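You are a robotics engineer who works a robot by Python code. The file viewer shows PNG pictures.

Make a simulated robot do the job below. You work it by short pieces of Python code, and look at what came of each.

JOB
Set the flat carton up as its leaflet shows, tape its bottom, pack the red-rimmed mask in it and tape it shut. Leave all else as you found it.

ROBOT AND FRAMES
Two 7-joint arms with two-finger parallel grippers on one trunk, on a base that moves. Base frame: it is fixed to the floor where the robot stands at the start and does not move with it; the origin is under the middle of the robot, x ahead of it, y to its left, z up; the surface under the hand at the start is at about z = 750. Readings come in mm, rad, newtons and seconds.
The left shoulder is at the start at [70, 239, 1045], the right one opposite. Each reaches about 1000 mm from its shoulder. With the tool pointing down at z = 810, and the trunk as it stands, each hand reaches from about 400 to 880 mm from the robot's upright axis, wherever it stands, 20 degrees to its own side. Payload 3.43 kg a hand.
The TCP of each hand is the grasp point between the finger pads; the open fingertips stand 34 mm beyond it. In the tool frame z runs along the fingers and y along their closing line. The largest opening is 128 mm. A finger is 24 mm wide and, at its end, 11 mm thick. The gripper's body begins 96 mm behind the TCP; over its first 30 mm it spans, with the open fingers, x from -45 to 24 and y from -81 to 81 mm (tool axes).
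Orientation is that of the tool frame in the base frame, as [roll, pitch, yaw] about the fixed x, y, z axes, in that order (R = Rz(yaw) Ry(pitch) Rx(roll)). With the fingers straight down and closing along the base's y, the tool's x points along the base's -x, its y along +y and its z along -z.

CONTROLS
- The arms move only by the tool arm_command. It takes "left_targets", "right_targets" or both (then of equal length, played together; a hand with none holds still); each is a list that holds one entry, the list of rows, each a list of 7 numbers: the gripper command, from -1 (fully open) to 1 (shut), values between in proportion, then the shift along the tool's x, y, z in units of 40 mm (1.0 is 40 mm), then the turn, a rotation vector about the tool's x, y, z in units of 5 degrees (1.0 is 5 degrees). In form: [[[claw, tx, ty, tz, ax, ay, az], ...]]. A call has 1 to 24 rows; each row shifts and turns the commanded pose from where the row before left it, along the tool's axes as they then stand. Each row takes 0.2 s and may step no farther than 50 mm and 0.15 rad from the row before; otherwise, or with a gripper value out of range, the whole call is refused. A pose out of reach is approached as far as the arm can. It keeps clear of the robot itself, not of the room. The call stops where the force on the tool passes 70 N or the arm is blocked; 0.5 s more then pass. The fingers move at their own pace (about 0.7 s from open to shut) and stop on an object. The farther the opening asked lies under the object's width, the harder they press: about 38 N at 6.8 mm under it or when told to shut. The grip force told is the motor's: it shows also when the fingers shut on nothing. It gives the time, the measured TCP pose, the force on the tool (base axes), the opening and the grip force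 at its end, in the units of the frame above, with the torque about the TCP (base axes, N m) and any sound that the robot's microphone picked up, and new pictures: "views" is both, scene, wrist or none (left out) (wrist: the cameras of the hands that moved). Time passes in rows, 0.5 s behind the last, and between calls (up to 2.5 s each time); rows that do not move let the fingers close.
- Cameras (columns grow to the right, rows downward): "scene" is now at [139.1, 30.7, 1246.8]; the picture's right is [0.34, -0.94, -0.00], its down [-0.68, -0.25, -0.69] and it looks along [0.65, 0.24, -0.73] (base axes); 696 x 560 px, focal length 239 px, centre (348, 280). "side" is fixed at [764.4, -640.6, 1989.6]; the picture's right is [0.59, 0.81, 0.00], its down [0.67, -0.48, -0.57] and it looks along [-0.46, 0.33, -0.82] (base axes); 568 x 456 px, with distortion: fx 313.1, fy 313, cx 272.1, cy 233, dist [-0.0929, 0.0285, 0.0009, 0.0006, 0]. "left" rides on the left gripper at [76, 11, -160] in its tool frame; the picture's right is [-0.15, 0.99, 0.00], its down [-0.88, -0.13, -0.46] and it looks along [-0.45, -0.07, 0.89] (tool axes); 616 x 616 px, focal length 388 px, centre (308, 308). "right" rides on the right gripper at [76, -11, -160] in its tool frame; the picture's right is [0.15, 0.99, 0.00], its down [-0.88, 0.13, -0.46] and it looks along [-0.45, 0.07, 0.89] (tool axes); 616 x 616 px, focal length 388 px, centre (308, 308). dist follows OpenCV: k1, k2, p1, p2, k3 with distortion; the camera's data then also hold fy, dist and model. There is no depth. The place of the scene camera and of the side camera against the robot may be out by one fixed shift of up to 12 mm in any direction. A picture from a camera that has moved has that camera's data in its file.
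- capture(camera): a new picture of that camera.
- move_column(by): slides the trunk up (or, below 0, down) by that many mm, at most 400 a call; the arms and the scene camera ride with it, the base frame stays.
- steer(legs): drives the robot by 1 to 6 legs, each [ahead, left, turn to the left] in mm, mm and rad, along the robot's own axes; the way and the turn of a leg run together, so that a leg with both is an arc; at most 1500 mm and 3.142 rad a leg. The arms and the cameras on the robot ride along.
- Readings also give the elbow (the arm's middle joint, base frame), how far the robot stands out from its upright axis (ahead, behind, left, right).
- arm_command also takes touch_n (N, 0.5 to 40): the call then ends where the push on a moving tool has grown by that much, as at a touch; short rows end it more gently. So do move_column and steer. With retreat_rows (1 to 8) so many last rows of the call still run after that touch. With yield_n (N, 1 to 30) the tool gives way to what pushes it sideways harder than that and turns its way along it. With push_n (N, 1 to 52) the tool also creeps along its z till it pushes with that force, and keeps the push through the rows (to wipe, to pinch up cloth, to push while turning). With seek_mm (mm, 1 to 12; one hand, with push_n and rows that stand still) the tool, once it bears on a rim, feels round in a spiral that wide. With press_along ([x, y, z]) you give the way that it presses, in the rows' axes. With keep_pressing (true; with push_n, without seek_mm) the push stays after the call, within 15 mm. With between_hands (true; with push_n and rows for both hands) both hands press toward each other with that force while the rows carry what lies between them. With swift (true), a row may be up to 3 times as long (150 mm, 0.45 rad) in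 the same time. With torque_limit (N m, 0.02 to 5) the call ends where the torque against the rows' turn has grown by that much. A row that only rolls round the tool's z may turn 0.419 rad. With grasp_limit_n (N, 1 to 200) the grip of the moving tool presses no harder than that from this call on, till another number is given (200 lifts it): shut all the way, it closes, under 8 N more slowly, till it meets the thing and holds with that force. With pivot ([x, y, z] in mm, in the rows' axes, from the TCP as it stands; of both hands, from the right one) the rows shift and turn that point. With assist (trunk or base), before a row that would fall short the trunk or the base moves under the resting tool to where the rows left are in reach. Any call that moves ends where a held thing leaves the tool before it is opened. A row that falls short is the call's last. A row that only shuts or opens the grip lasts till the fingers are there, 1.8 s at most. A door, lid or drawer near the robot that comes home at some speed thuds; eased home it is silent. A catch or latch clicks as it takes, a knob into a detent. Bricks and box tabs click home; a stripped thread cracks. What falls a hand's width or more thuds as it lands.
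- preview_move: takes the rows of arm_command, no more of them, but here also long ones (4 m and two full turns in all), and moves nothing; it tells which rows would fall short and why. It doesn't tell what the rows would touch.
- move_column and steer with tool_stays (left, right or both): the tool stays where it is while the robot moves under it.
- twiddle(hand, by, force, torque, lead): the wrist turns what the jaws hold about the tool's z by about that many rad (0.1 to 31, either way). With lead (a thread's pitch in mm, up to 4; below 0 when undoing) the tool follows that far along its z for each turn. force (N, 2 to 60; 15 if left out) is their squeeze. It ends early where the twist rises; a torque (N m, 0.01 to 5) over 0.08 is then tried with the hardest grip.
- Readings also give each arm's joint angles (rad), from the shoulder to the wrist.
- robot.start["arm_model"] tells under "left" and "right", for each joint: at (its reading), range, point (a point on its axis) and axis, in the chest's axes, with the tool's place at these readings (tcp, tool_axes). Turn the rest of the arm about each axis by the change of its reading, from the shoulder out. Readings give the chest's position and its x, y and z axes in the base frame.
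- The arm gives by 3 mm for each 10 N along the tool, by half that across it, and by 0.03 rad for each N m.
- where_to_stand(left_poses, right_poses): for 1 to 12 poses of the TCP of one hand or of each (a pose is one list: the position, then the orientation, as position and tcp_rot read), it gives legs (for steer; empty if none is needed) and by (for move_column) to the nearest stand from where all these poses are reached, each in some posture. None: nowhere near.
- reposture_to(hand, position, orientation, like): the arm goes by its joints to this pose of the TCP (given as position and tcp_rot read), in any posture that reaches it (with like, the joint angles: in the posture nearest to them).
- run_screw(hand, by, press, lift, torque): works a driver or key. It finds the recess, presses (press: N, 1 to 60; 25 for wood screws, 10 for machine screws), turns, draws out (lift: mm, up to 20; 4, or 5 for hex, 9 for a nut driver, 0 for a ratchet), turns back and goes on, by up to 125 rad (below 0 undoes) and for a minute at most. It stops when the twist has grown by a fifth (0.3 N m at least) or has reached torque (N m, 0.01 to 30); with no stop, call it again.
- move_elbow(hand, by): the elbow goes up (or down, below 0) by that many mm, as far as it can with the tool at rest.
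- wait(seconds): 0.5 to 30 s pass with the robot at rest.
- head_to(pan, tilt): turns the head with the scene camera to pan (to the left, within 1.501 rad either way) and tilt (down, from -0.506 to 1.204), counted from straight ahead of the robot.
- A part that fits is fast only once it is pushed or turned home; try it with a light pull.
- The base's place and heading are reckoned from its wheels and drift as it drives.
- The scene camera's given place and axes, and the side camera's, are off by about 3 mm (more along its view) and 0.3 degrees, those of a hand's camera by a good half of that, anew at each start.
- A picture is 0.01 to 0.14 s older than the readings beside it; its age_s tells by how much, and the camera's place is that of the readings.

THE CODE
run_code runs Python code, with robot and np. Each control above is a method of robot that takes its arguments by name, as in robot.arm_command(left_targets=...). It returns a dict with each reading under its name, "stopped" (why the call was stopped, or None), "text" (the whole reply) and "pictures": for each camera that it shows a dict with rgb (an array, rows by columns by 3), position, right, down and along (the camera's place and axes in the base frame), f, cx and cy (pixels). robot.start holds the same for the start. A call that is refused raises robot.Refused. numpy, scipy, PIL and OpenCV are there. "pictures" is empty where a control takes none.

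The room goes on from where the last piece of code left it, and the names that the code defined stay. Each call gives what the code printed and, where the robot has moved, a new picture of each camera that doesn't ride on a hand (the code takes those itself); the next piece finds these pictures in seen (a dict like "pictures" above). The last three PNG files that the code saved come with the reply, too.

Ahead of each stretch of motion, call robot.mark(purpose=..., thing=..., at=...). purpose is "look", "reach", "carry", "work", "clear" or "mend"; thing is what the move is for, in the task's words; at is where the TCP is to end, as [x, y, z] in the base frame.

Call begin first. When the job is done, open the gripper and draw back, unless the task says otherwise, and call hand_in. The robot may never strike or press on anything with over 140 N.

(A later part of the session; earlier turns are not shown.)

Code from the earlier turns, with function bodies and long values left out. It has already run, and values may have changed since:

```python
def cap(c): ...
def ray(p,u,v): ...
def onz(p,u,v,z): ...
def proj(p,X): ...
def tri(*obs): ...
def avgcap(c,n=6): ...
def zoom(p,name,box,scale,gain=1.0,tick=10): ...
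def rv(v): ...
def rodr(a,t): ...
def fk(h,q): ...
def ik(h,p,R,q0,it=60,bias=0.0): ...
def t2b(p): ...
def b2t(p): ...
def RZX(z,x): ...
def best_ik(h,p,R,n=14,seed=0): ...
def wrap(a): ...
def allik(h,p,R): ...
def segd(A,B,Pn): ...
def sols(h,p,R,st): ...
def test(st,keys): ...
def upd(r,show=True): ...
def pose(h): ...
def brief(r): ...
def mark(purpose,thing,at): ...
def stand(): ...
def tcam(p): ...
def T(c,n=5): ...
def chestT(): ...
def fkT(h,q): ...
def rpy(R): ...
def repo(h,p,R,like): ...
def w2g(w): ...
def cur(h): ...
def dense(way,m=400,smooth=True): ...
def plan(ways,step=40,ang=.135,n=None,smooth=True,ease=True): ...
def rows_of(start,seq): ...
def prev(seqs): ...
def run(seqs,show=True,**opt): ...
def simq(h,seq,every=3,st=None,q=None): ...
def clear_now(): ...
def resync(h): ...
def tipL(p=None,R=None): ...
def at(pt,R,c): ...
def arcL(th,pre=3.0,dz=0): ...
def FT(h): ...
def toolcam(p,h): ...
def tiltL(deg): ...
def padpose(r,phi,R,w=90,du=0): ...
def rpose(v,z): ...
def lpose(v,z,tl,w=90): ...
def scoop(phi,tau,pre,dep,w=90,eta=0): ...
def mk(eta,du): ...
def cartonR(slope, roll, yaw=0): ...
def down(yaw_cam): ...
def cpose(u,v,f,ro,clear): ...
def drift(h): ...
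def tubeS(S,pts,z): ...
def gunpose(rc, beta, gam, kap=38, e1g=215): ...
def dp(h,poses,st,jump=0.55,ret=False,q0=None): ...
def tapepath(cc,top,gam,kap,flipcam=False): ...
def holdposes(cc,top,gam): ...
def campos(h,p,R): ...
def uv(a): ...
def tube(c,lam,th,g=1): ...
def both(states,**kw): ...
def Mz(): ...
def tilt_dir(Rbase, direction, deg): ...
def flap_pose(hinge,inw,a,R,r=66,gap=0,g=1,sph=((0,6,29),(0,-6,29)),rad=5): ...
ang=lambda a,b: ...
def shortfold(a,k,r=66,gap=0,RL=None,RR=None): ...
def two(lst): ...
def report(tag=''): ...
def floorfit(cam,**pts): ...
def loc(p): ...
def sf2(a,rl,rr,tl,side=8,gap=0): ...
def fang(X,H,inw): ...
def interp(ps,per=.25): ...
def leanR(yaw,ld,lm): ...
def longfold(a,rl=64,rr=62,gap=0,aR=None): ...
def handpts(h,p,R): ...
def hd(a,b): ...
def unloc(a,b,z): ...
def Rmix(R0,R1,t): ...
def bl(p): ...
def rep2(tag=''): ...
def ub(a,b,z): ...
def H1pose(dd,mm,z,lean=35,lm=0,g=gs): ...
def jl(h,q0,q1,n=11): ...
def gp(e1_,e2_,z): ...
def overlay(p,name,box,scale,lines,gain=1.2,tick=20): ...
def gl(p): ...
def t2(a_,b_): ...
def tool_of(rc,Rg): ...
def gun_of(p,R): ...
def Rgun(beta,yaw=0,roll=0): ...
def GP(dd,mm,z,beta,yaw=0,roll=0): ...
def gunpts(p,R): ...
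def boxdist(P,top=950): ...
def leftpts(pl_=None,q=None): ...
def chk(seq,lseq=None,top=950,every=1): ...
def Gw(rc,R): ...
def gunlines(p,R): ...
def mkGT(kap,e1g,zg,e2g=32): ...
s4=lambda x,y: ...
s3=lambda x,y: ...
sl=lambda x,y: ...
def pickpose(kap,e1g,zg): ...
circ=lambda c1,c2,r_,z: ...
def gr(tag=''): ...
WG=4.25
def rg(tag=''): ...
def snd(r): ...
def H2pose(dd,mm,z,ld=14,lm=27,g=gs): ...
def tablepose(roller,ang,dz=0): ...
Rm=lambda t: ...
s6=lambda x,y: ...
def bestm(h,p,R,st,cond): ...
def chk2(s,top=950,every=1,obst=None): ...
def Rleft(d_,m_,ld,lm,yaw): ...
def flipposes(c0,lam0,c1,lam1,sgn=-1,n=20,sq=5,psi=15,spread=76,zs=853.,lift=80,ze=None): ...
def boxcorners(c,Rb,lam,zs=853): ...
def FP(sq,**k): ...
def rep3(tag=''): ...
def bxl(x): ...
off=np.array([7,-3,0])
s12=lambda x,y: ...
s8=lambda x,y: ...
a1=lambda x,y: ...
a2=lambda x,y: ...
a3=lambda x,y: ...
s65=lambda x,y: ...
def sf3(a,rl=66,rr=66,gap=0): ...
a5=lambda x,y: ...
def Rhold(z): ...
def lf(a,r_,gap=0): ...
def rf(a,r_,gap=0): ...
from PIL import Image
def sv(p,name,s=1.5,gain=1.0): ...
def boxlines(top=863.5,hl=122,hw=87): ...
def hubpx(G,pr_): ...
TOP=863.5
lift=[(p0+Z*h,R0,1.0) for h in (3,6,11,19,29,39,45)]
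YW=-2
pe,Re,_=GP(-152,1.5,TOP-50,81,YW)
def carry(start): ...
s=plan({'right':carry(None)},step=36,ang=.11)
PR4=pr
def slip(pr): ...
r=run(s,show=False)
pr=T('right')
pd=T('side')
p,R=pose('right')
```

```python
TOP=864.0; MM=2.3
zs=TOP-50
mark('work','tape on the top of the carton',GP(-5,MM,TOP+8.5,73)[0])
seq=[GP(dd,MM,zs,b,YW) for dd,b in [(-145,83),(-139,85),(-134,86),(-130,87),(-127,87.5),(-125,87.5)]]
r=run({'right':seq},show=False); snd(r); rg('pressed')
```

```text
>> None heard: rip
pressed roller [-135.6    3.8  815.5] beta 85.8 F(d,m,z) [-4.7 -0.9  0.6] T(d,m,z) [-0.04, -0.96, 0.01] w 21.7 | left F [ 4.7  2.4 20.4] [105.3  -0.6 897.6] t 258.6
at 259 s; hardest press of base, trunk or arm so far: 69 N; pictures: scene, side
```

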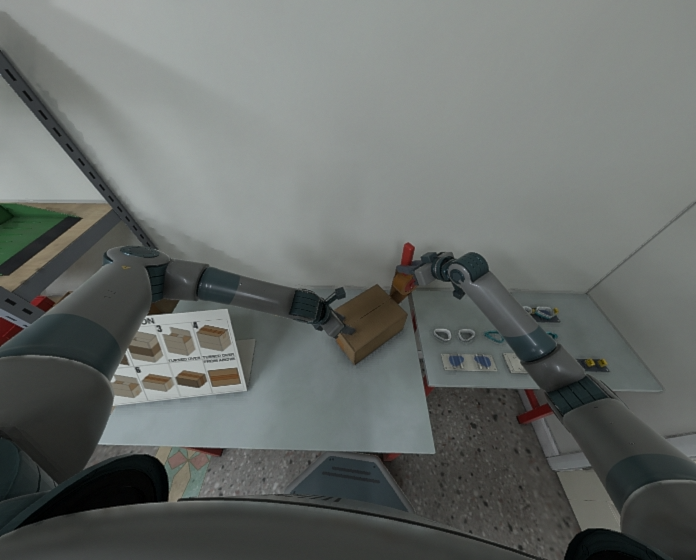

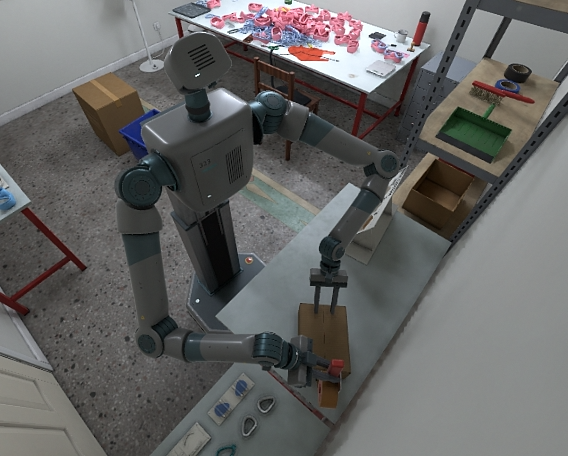

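```python
wp=[(-125,-44,87.5,YW),(-125,-35,87.5,YW),(-125,-25,87.5,YW),(-125,-16,87.5,YW),(-126,-9,87.5,YW),(-127,-2,87,YW),(-126,4,86,YW),(-122,8,85,-1.5),(-115,9.5,84,-1),(-105,9.5,83,0),(-93,9.5,82,.5),(-80,9.5,81,.5)]
seq=[GP(dd,MM-.8,TOP+dz,b,yw) for dd,dz,b,yw in wp]
r=run({'right':seq},show=False); snd(r); rg('on top')
pr=T('right'); pd=T('side'); pl=T('left')
p,R=pose('right')
zoom(pd,'d.png',(270,280,390,420),7,1.4,10); sv(pr,'r.png',1.5,1.2); sv(pl,'l.png',1.5,1.3)
```

```text
>> None heard: rip
on top roller [-77.4   1.6 875.8] beta 81.2 F(d,m,z) [-0.6  0.9 -0. ] T(d,m,z) [-0.02, -0.01, -0.01] w 21.7 | left F [ 4.5  1.9 20.9] [105.3  -0.6 897.6] t 261.6
at 262 s; hardest press of base, trunk or arm so far: 69 N; pictures: scene, side, d.png, r.png, l.png
```

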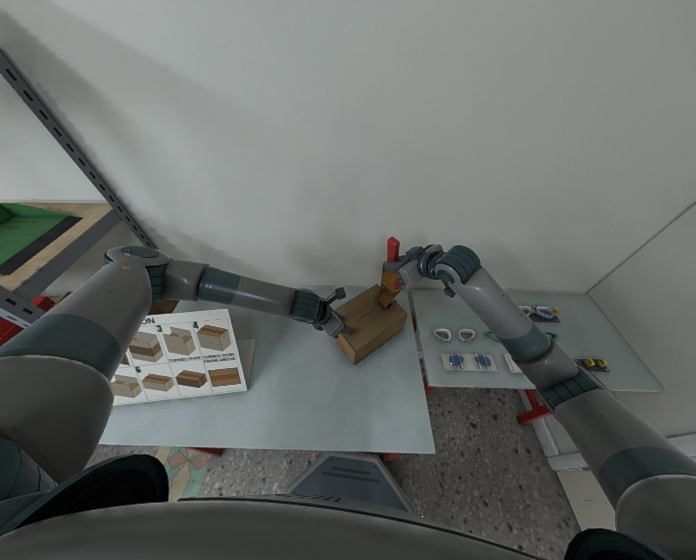

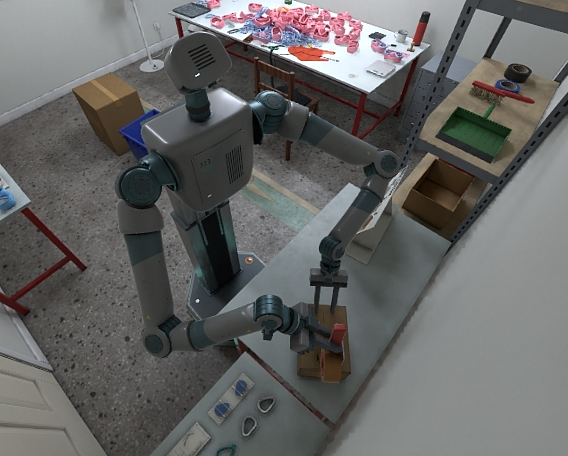

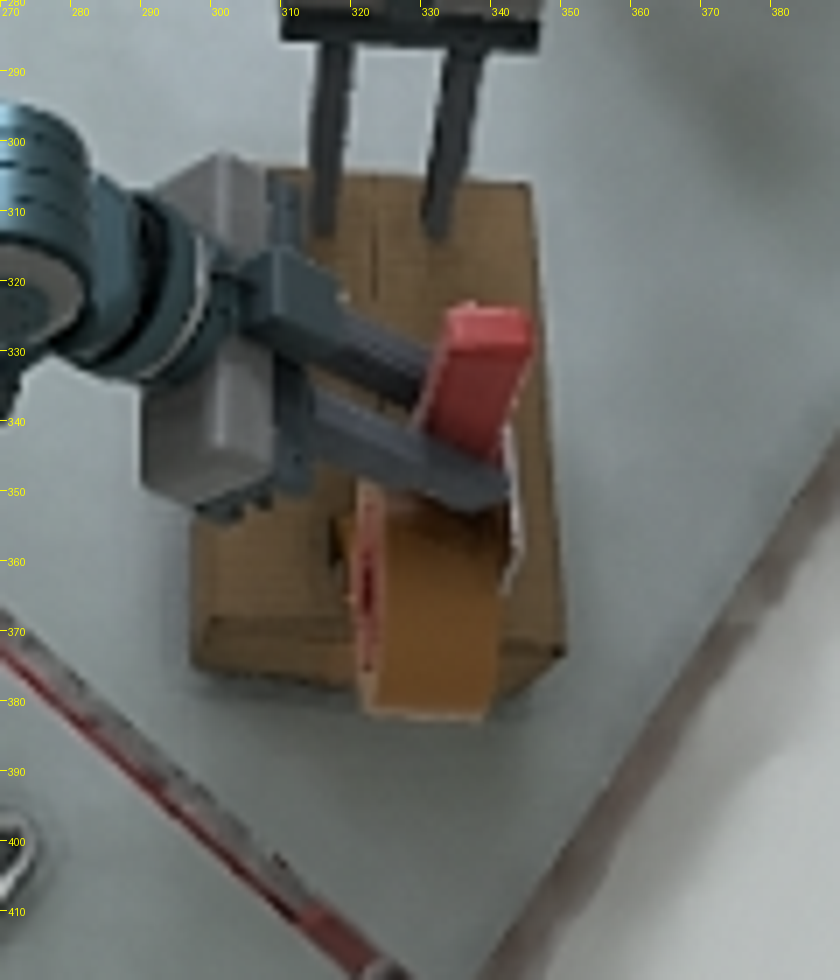

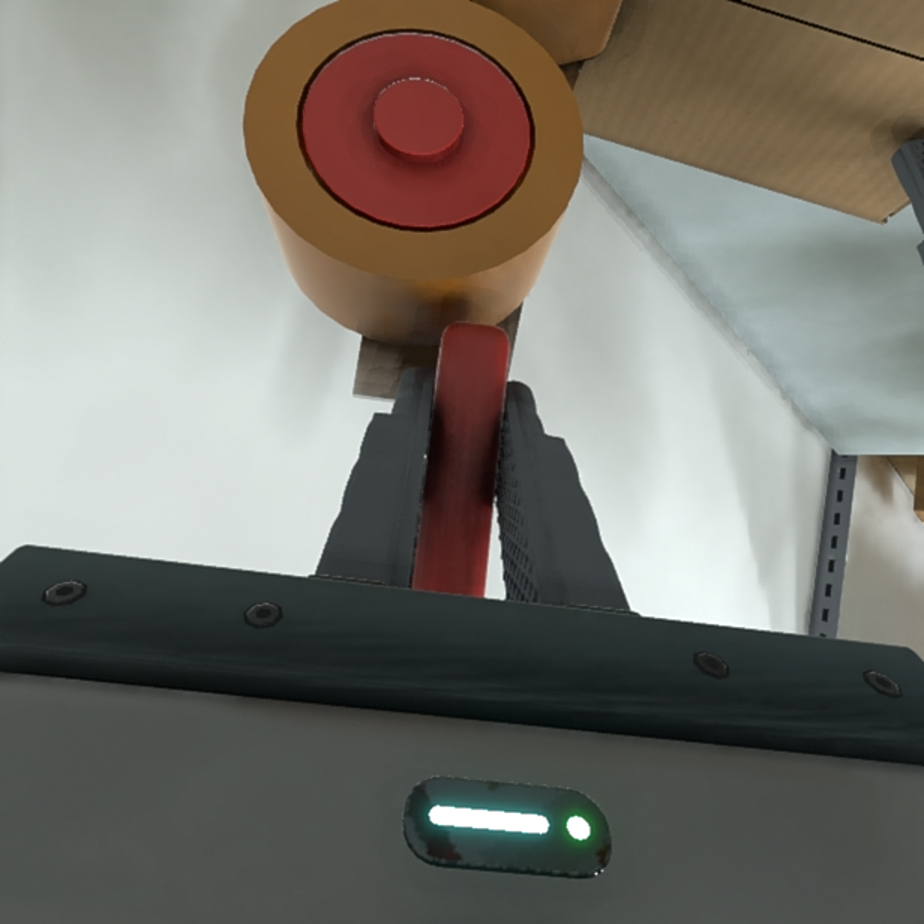

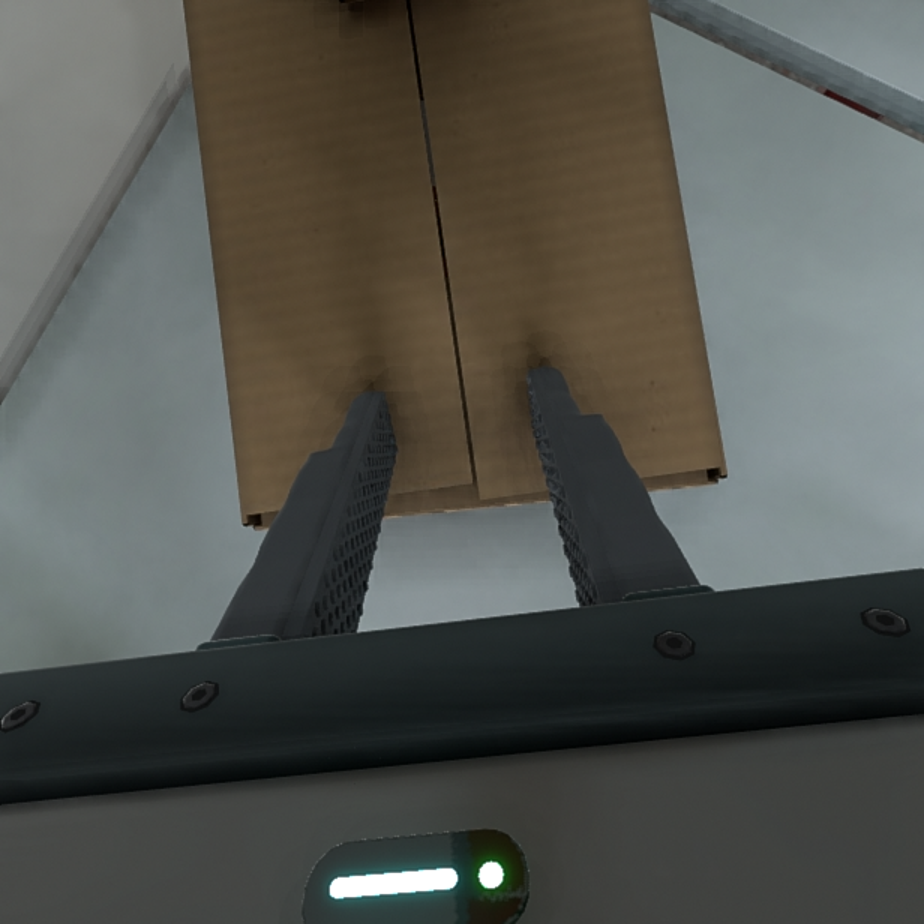

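```python
ps=T('scene',8)
zoom(ps,'s.png',(350,260,425,345),12,1.6,10)
zoom(pl,'l.png',(180,0,380,100),6,1.8,20)
zoom(pr,'r.png',(300,0,500,110),6,1.5,20)
r=robot.wait(seconds=0.5) if False else None
print(FT('right'),WG)
```

```text
[ 1.   0.1 -4.3] 4.25
at 262 s; hardest press of base, trunk or arm so far: 69 N; pictures: s.png, l.png, r.png
```

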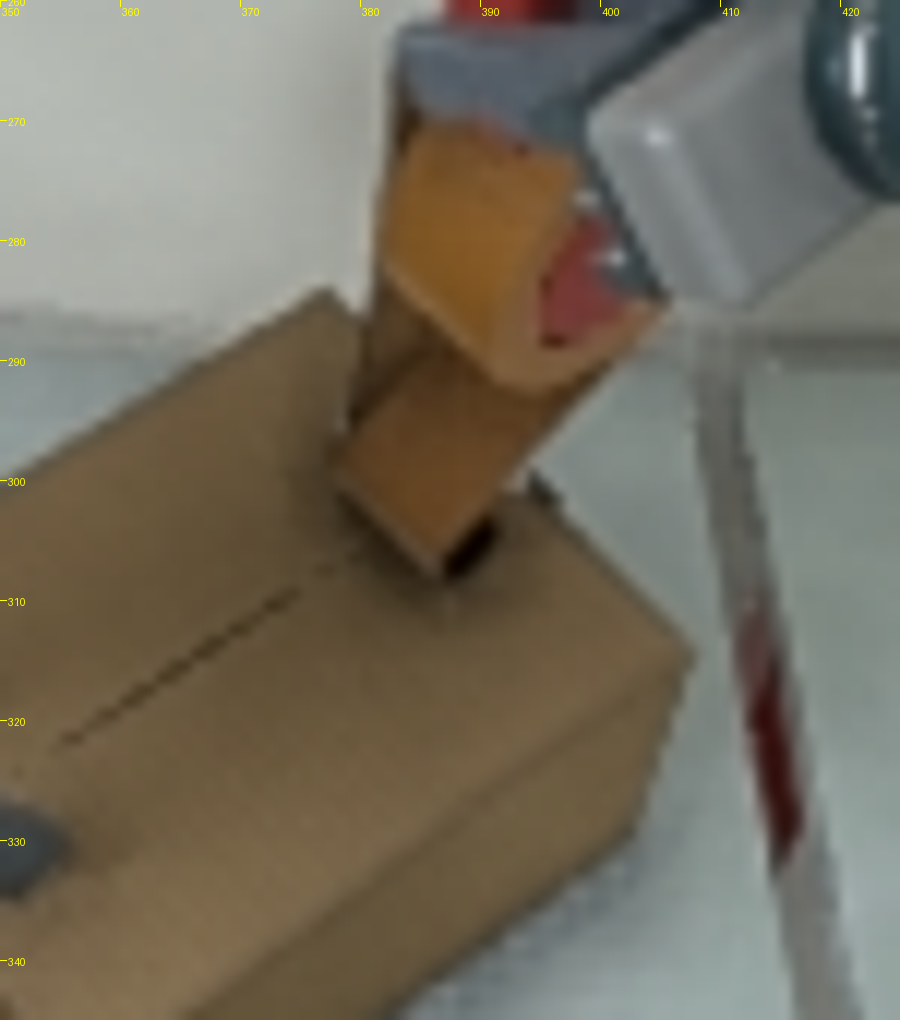

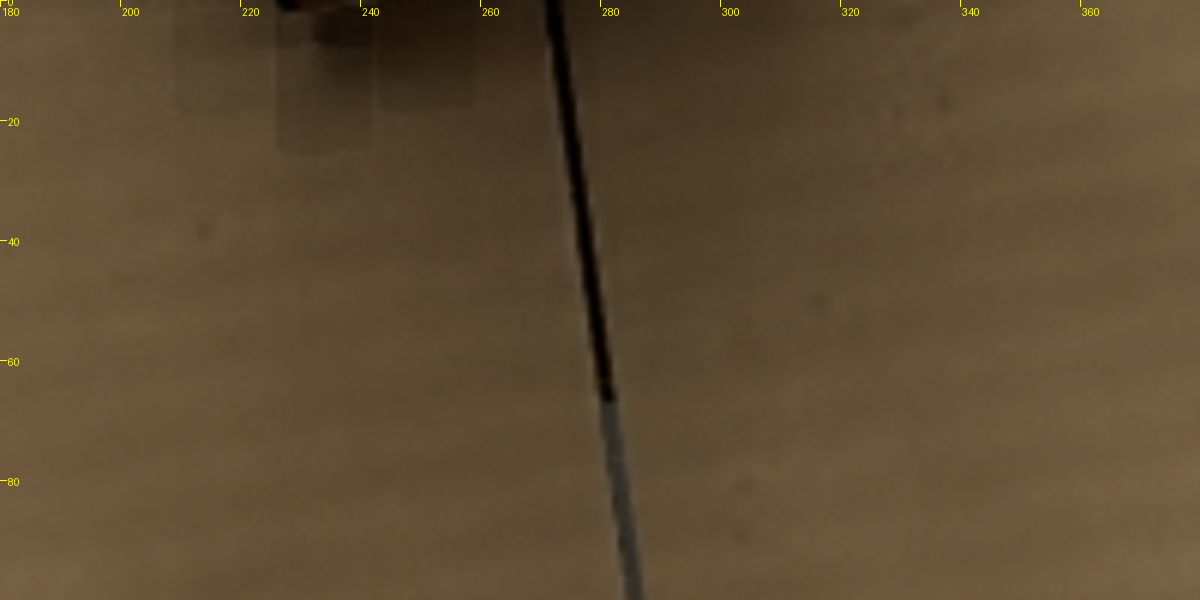

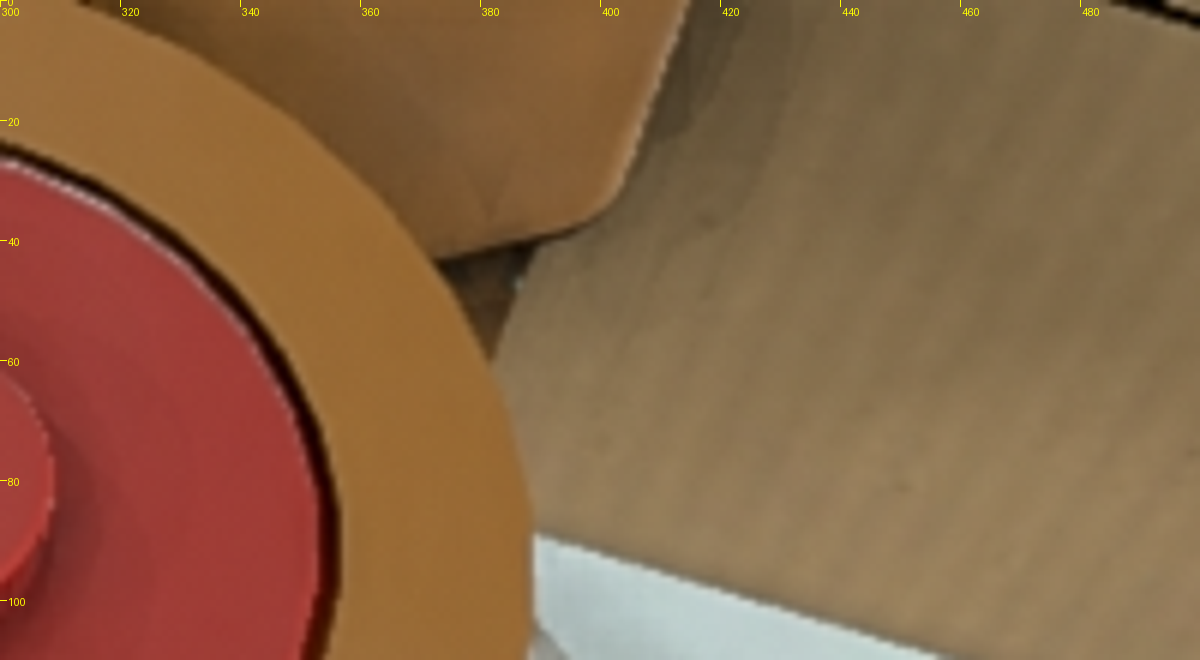

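```python
p,R=pose('right')
ps2=dict(ps); ps2['position']=np.array(ps['position'])+np.array(off)
L=[[ub(-77,-22,TOP),ub(-122,-22,TOP),ub(-122,26,TOP),ub(-77,26,TOP)]]+gunlines(p,R)[:2]+gunlines(p,R)[4:]
overlay(ps2,'s.png',(372,285,412,320),24,L+boxlines(),1.8,5)
zoom(ps,'s2.png',(372,285,412,320),24,1.8,5)
a=np.asarray(ps['rgb'],float)
for v in range(298,308): print(v,[round(a[v,u,0]/max(a[v,u,2],1),2) for u in range(388,399)])
```

```text
298 [np.float64(2.73), np.float64(2.7), np.float64(2.61), np.float64(2.47), np.float64(2.09), np.float64(1.45), np.float64(1.12), np.float64(1.02), np.float64(0.98), np.float64(0.97), np.float64(0.97)]
299 [np.float64(2.71), np.float64(2.65), np.float64(2.46), np.float64(2.19), np.float64(1.62), np.float64(1.22), np.float64(1.11), np.float64(1.0), np.float64(0.97), np.float64(0.97), np.float64(0.96)]
300 [np.float64(2.72), np.float64(2.65), np.float64(2.39), np.float64(1.95), np.float64(1.42), np.float64(1.22), np.float64(1.29), np.float64(1.07), np.float64(1.01), np.float64(0.98), np.float64(0.97)]
301 [np.float64(2.58), np.float64(2.4), np.float64(2.2), np.float64(2.08), np.float64(1.71), np.float64(1.49), np.float64(1.56), np.float64(1.5), np.float64(1.09), np.float64(1.0), np.float64(0.98)]
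302 [np.float64(2.37), np.float64(2.17), np.float64(2.36), np.float64(2.02), np.float64(1.71), np.float64(1.61), np.float64(1.63), np.float64(1.6), np.float64(1.21), np.float64(1.04), np.float64(0.99)]
303 [np.float64(2.11), np.float64(2.51), np.float64(10.94), np.float64(2.16), np.float64(1.73), np.float64(1.71), np.float64(1.67), np.float64(1.64), np.float64(1.46), np.float64(1.14), np.float64(1.03)]
304 [np.float64(2.34), np.float64(18.0), np.float64(8.5), np.float64(2.36), np.float64(1.71), np.float64(1.81), np.float64(1.73), np.float64(1.68), np.float64(1.59), np.float64(1.44), np.float64(1.18)]
305 [np.float64(6.46), np.float64(6.75), np.float64(13.25), np.float64(1.75), np.float64(1.76), np.float64(1.81), np.float64(1.77), np.float64(1.7), np.float64(1.62), np.float64(1.58), np.float64(1.45)]
306 [np.float64(7.0), np.float64(10.62), np.float64(1.8), np.float64(1.62), np.float64(1.71), np.float64(1.74), np.float64(1.71), np.float64(1.72), np.float64(1.69), np.float64(1.64), np.float64(1.55)]
307 [np.float64(11.5), np.float64(1.85), np.float64(1.61), np.float64(1.66), np.float64(1.75), np.float64(1.76), np.float64(1.73), np.float64(1.72), np.float64(1.73), np.float64(1.73), np.float64(1.64)]
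at 262 s; hardest press of base, trunk or arm so far: 69 N; pictures: s.png, s2.png
```

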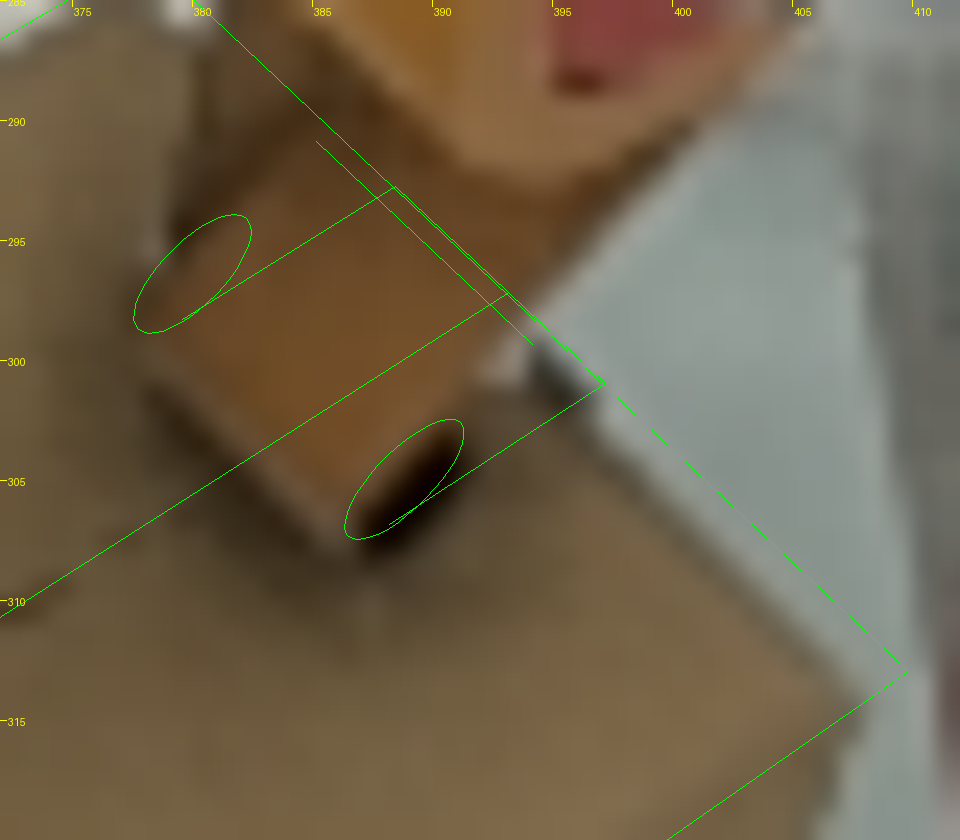

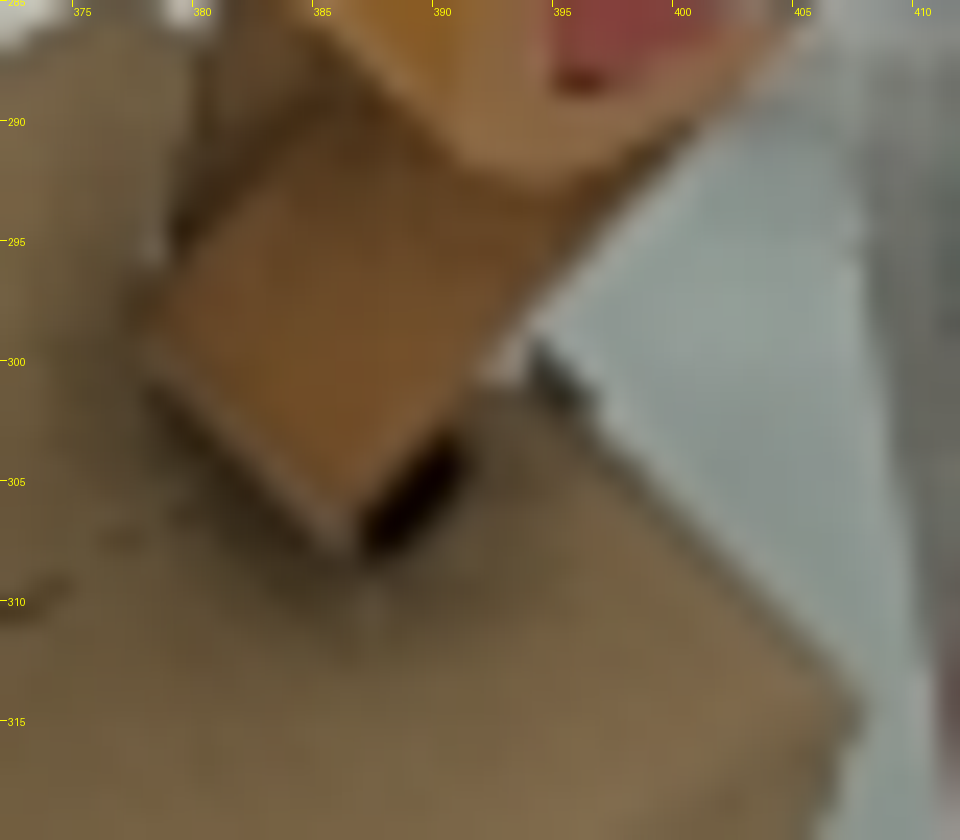

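```python
wp=[(-94,9.5,81.5),(-108,9.5,82.5),(-115,8.5,83),(-116,6,83)]
seq=[GP(dd,MM-.8,TOP+dz,b,0.3) for dd,dz,b in wp]
mark('mend','tape on the top of the carton',seq[-1][0])
r=run({'right':seq},show=False); snd(r); rg('edge')
```

```text
>> None heard: rip
edge roller [-114.5    1.3  874. ] beta 82.9 F(d,m,z) [-0.1  0.7  7. ] T(d,m,z) [-0.1, 0.02, 0.05] w 21.7 | left F [ 3.2  2.  20. ] [105.4  -0.7 897.6] t 262.9
at 263 s; hardest press of base, trunk or arm so far: 69 N; pictures: scene, side
```

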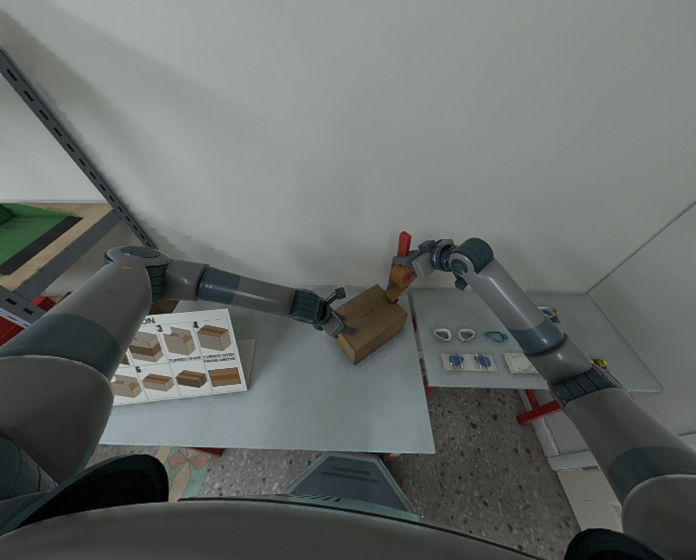

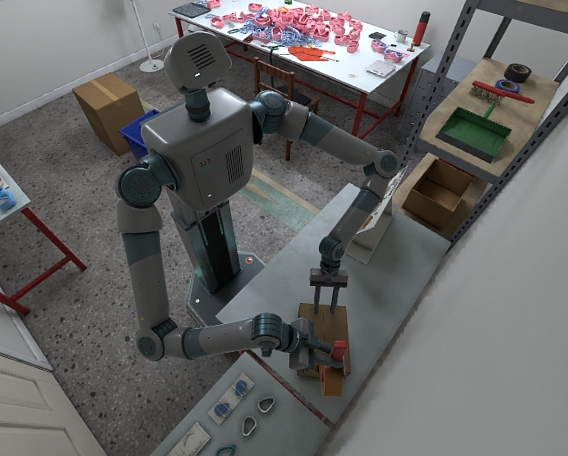

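```python
ps=T('scene',8); pr=T('right'); pd=T('side',8); pl=T('left')
zoom(ps,'s.png',(350,260,425,345),12,1.6,10)
zoom(pr,'r.png',(280,0,616,230),3.5,1.3,20)
zoom(pd,'d.png',(290,340,360,410),14,1.6,10)
```

```text
at 263 s; hardest press of base, trunk or arm so far: 69 N; pictures: s.png, r.png, d.png
```

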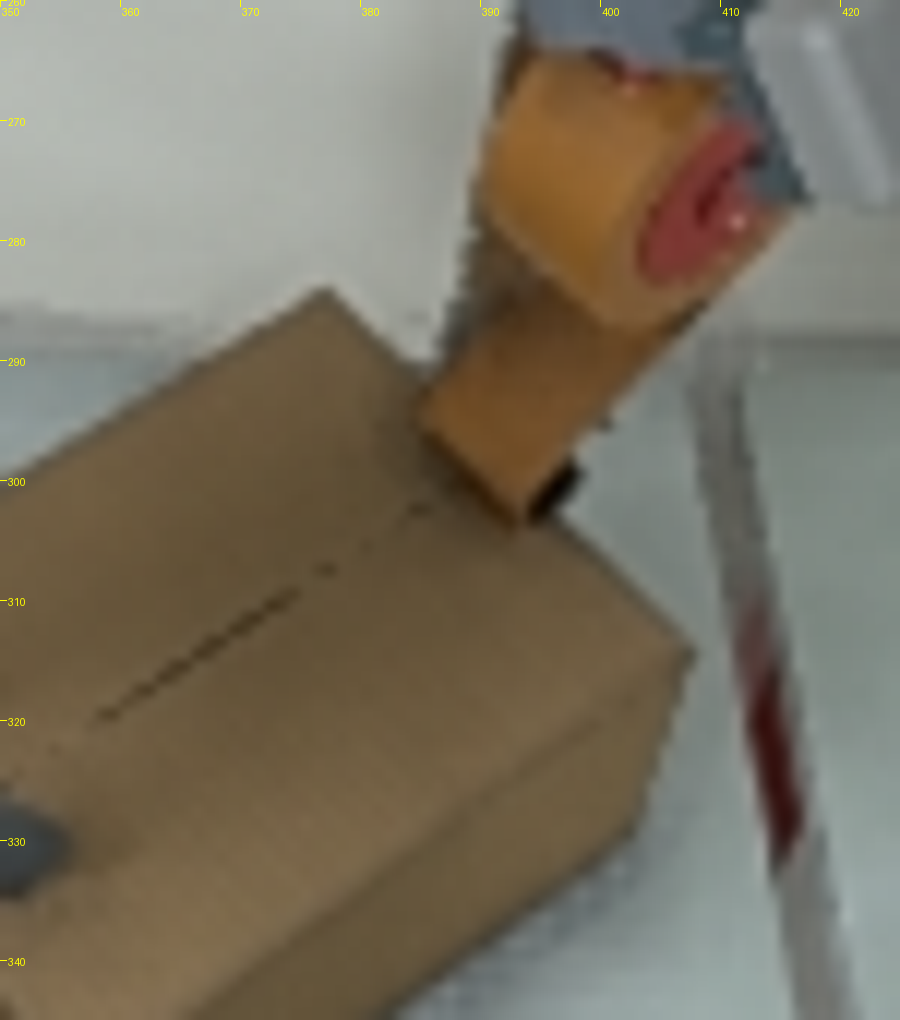

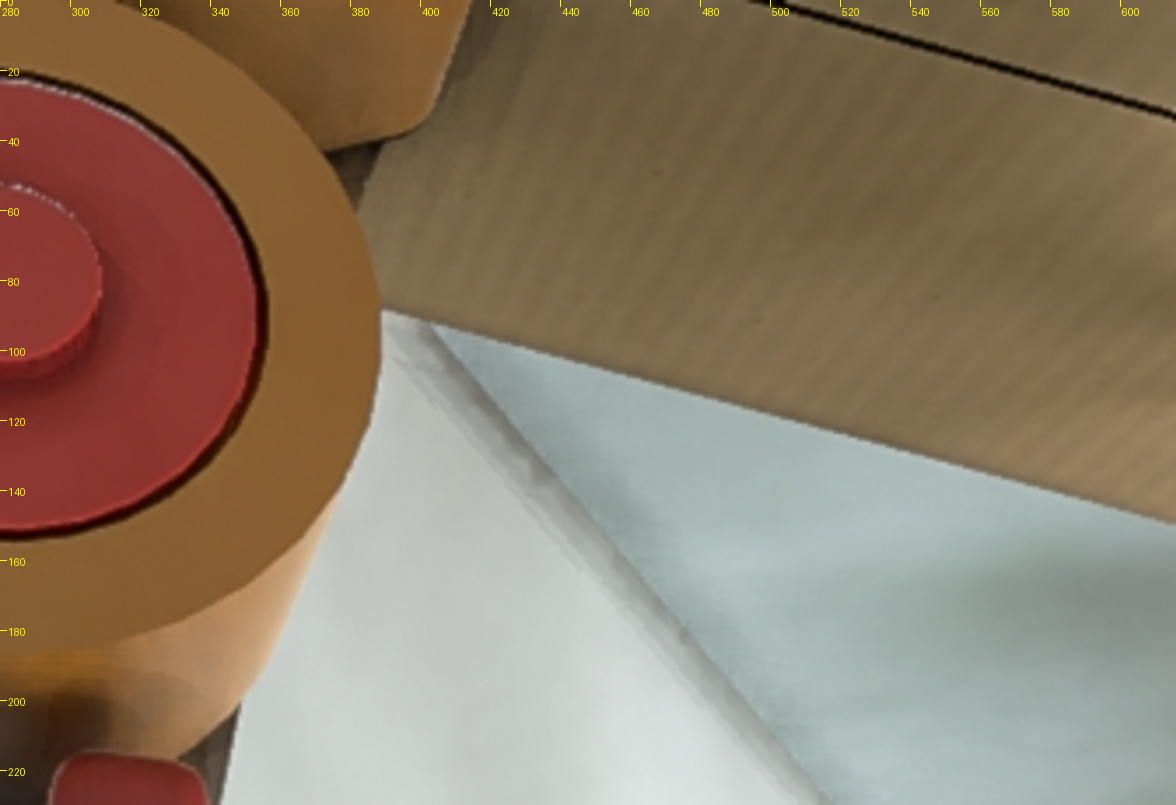

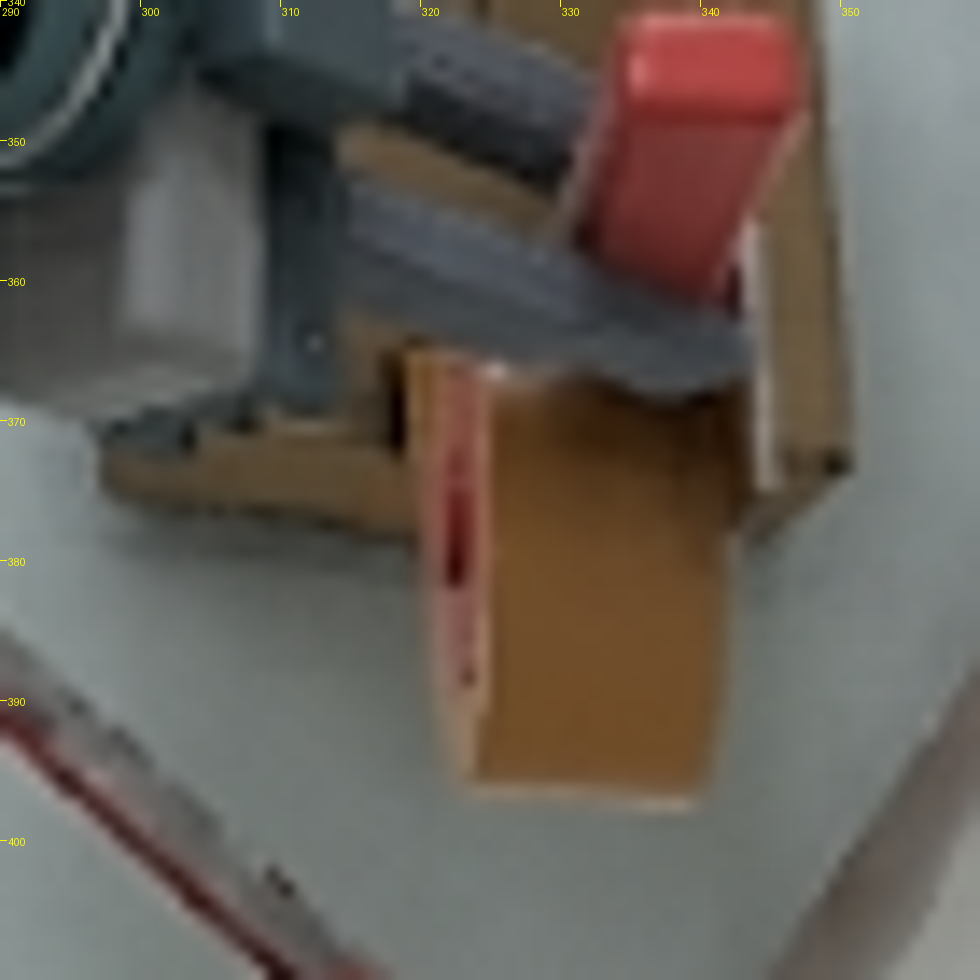

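```python
sm=lambda dd:1.6-0.009*dd
wp=[(-109,5.8,82.7),(-96,5.5,81.7),(-80,5.2,80.3),(-62,5,78.6),(-44,4.9,76.9),(-26,4.8,75),(-12,4.7,73.7),(-6,4.7,73)]
seq=[GP(dd,sm(dd),TOP+dz,b,0.5) for dd,dz,b in wp]
chk(seq[-2:],top=864)
mark('work','tape on the top of the carton',seq[-1][0])
r=run({'right':seq},show=False); snd(r); rg('mid')
ps=T('scene',8); pr=T('right'); pd=T('side',8); pl=T('left')
zoom(ps,'s.png',(330,260,425,365),10,1.6,10)
zoom(pd,'d.png',(290,320,360,390),14,1.6,10)
sv(pl,'l.png',1.5,1.3)
```

```text
0 roller [398. 180. 869.] box gun -7 hand 180 | left 33 arm 74 | umax 466 zmin 857
1 roller [394. 184. 869.] box gun -7 hand 179 | left 34 arm 66 | umax 461 zmin 857
   >> None heard: rip
mid roller [ -9.9   3.8 874.6] beta 71.7 F(d,m,z) [-1.3  0.7 10.8] T(d,m,z) [0.03, -0.65, -0.01] w 21.7 | left F [ 2.8  2.8 19.5] [105.4  -0.7 897.5] t 265.0
at 265 s; hardest press of base, trunk or arm so far: 69 N; pictures: scene, side, s.png, d.png, l.png
```

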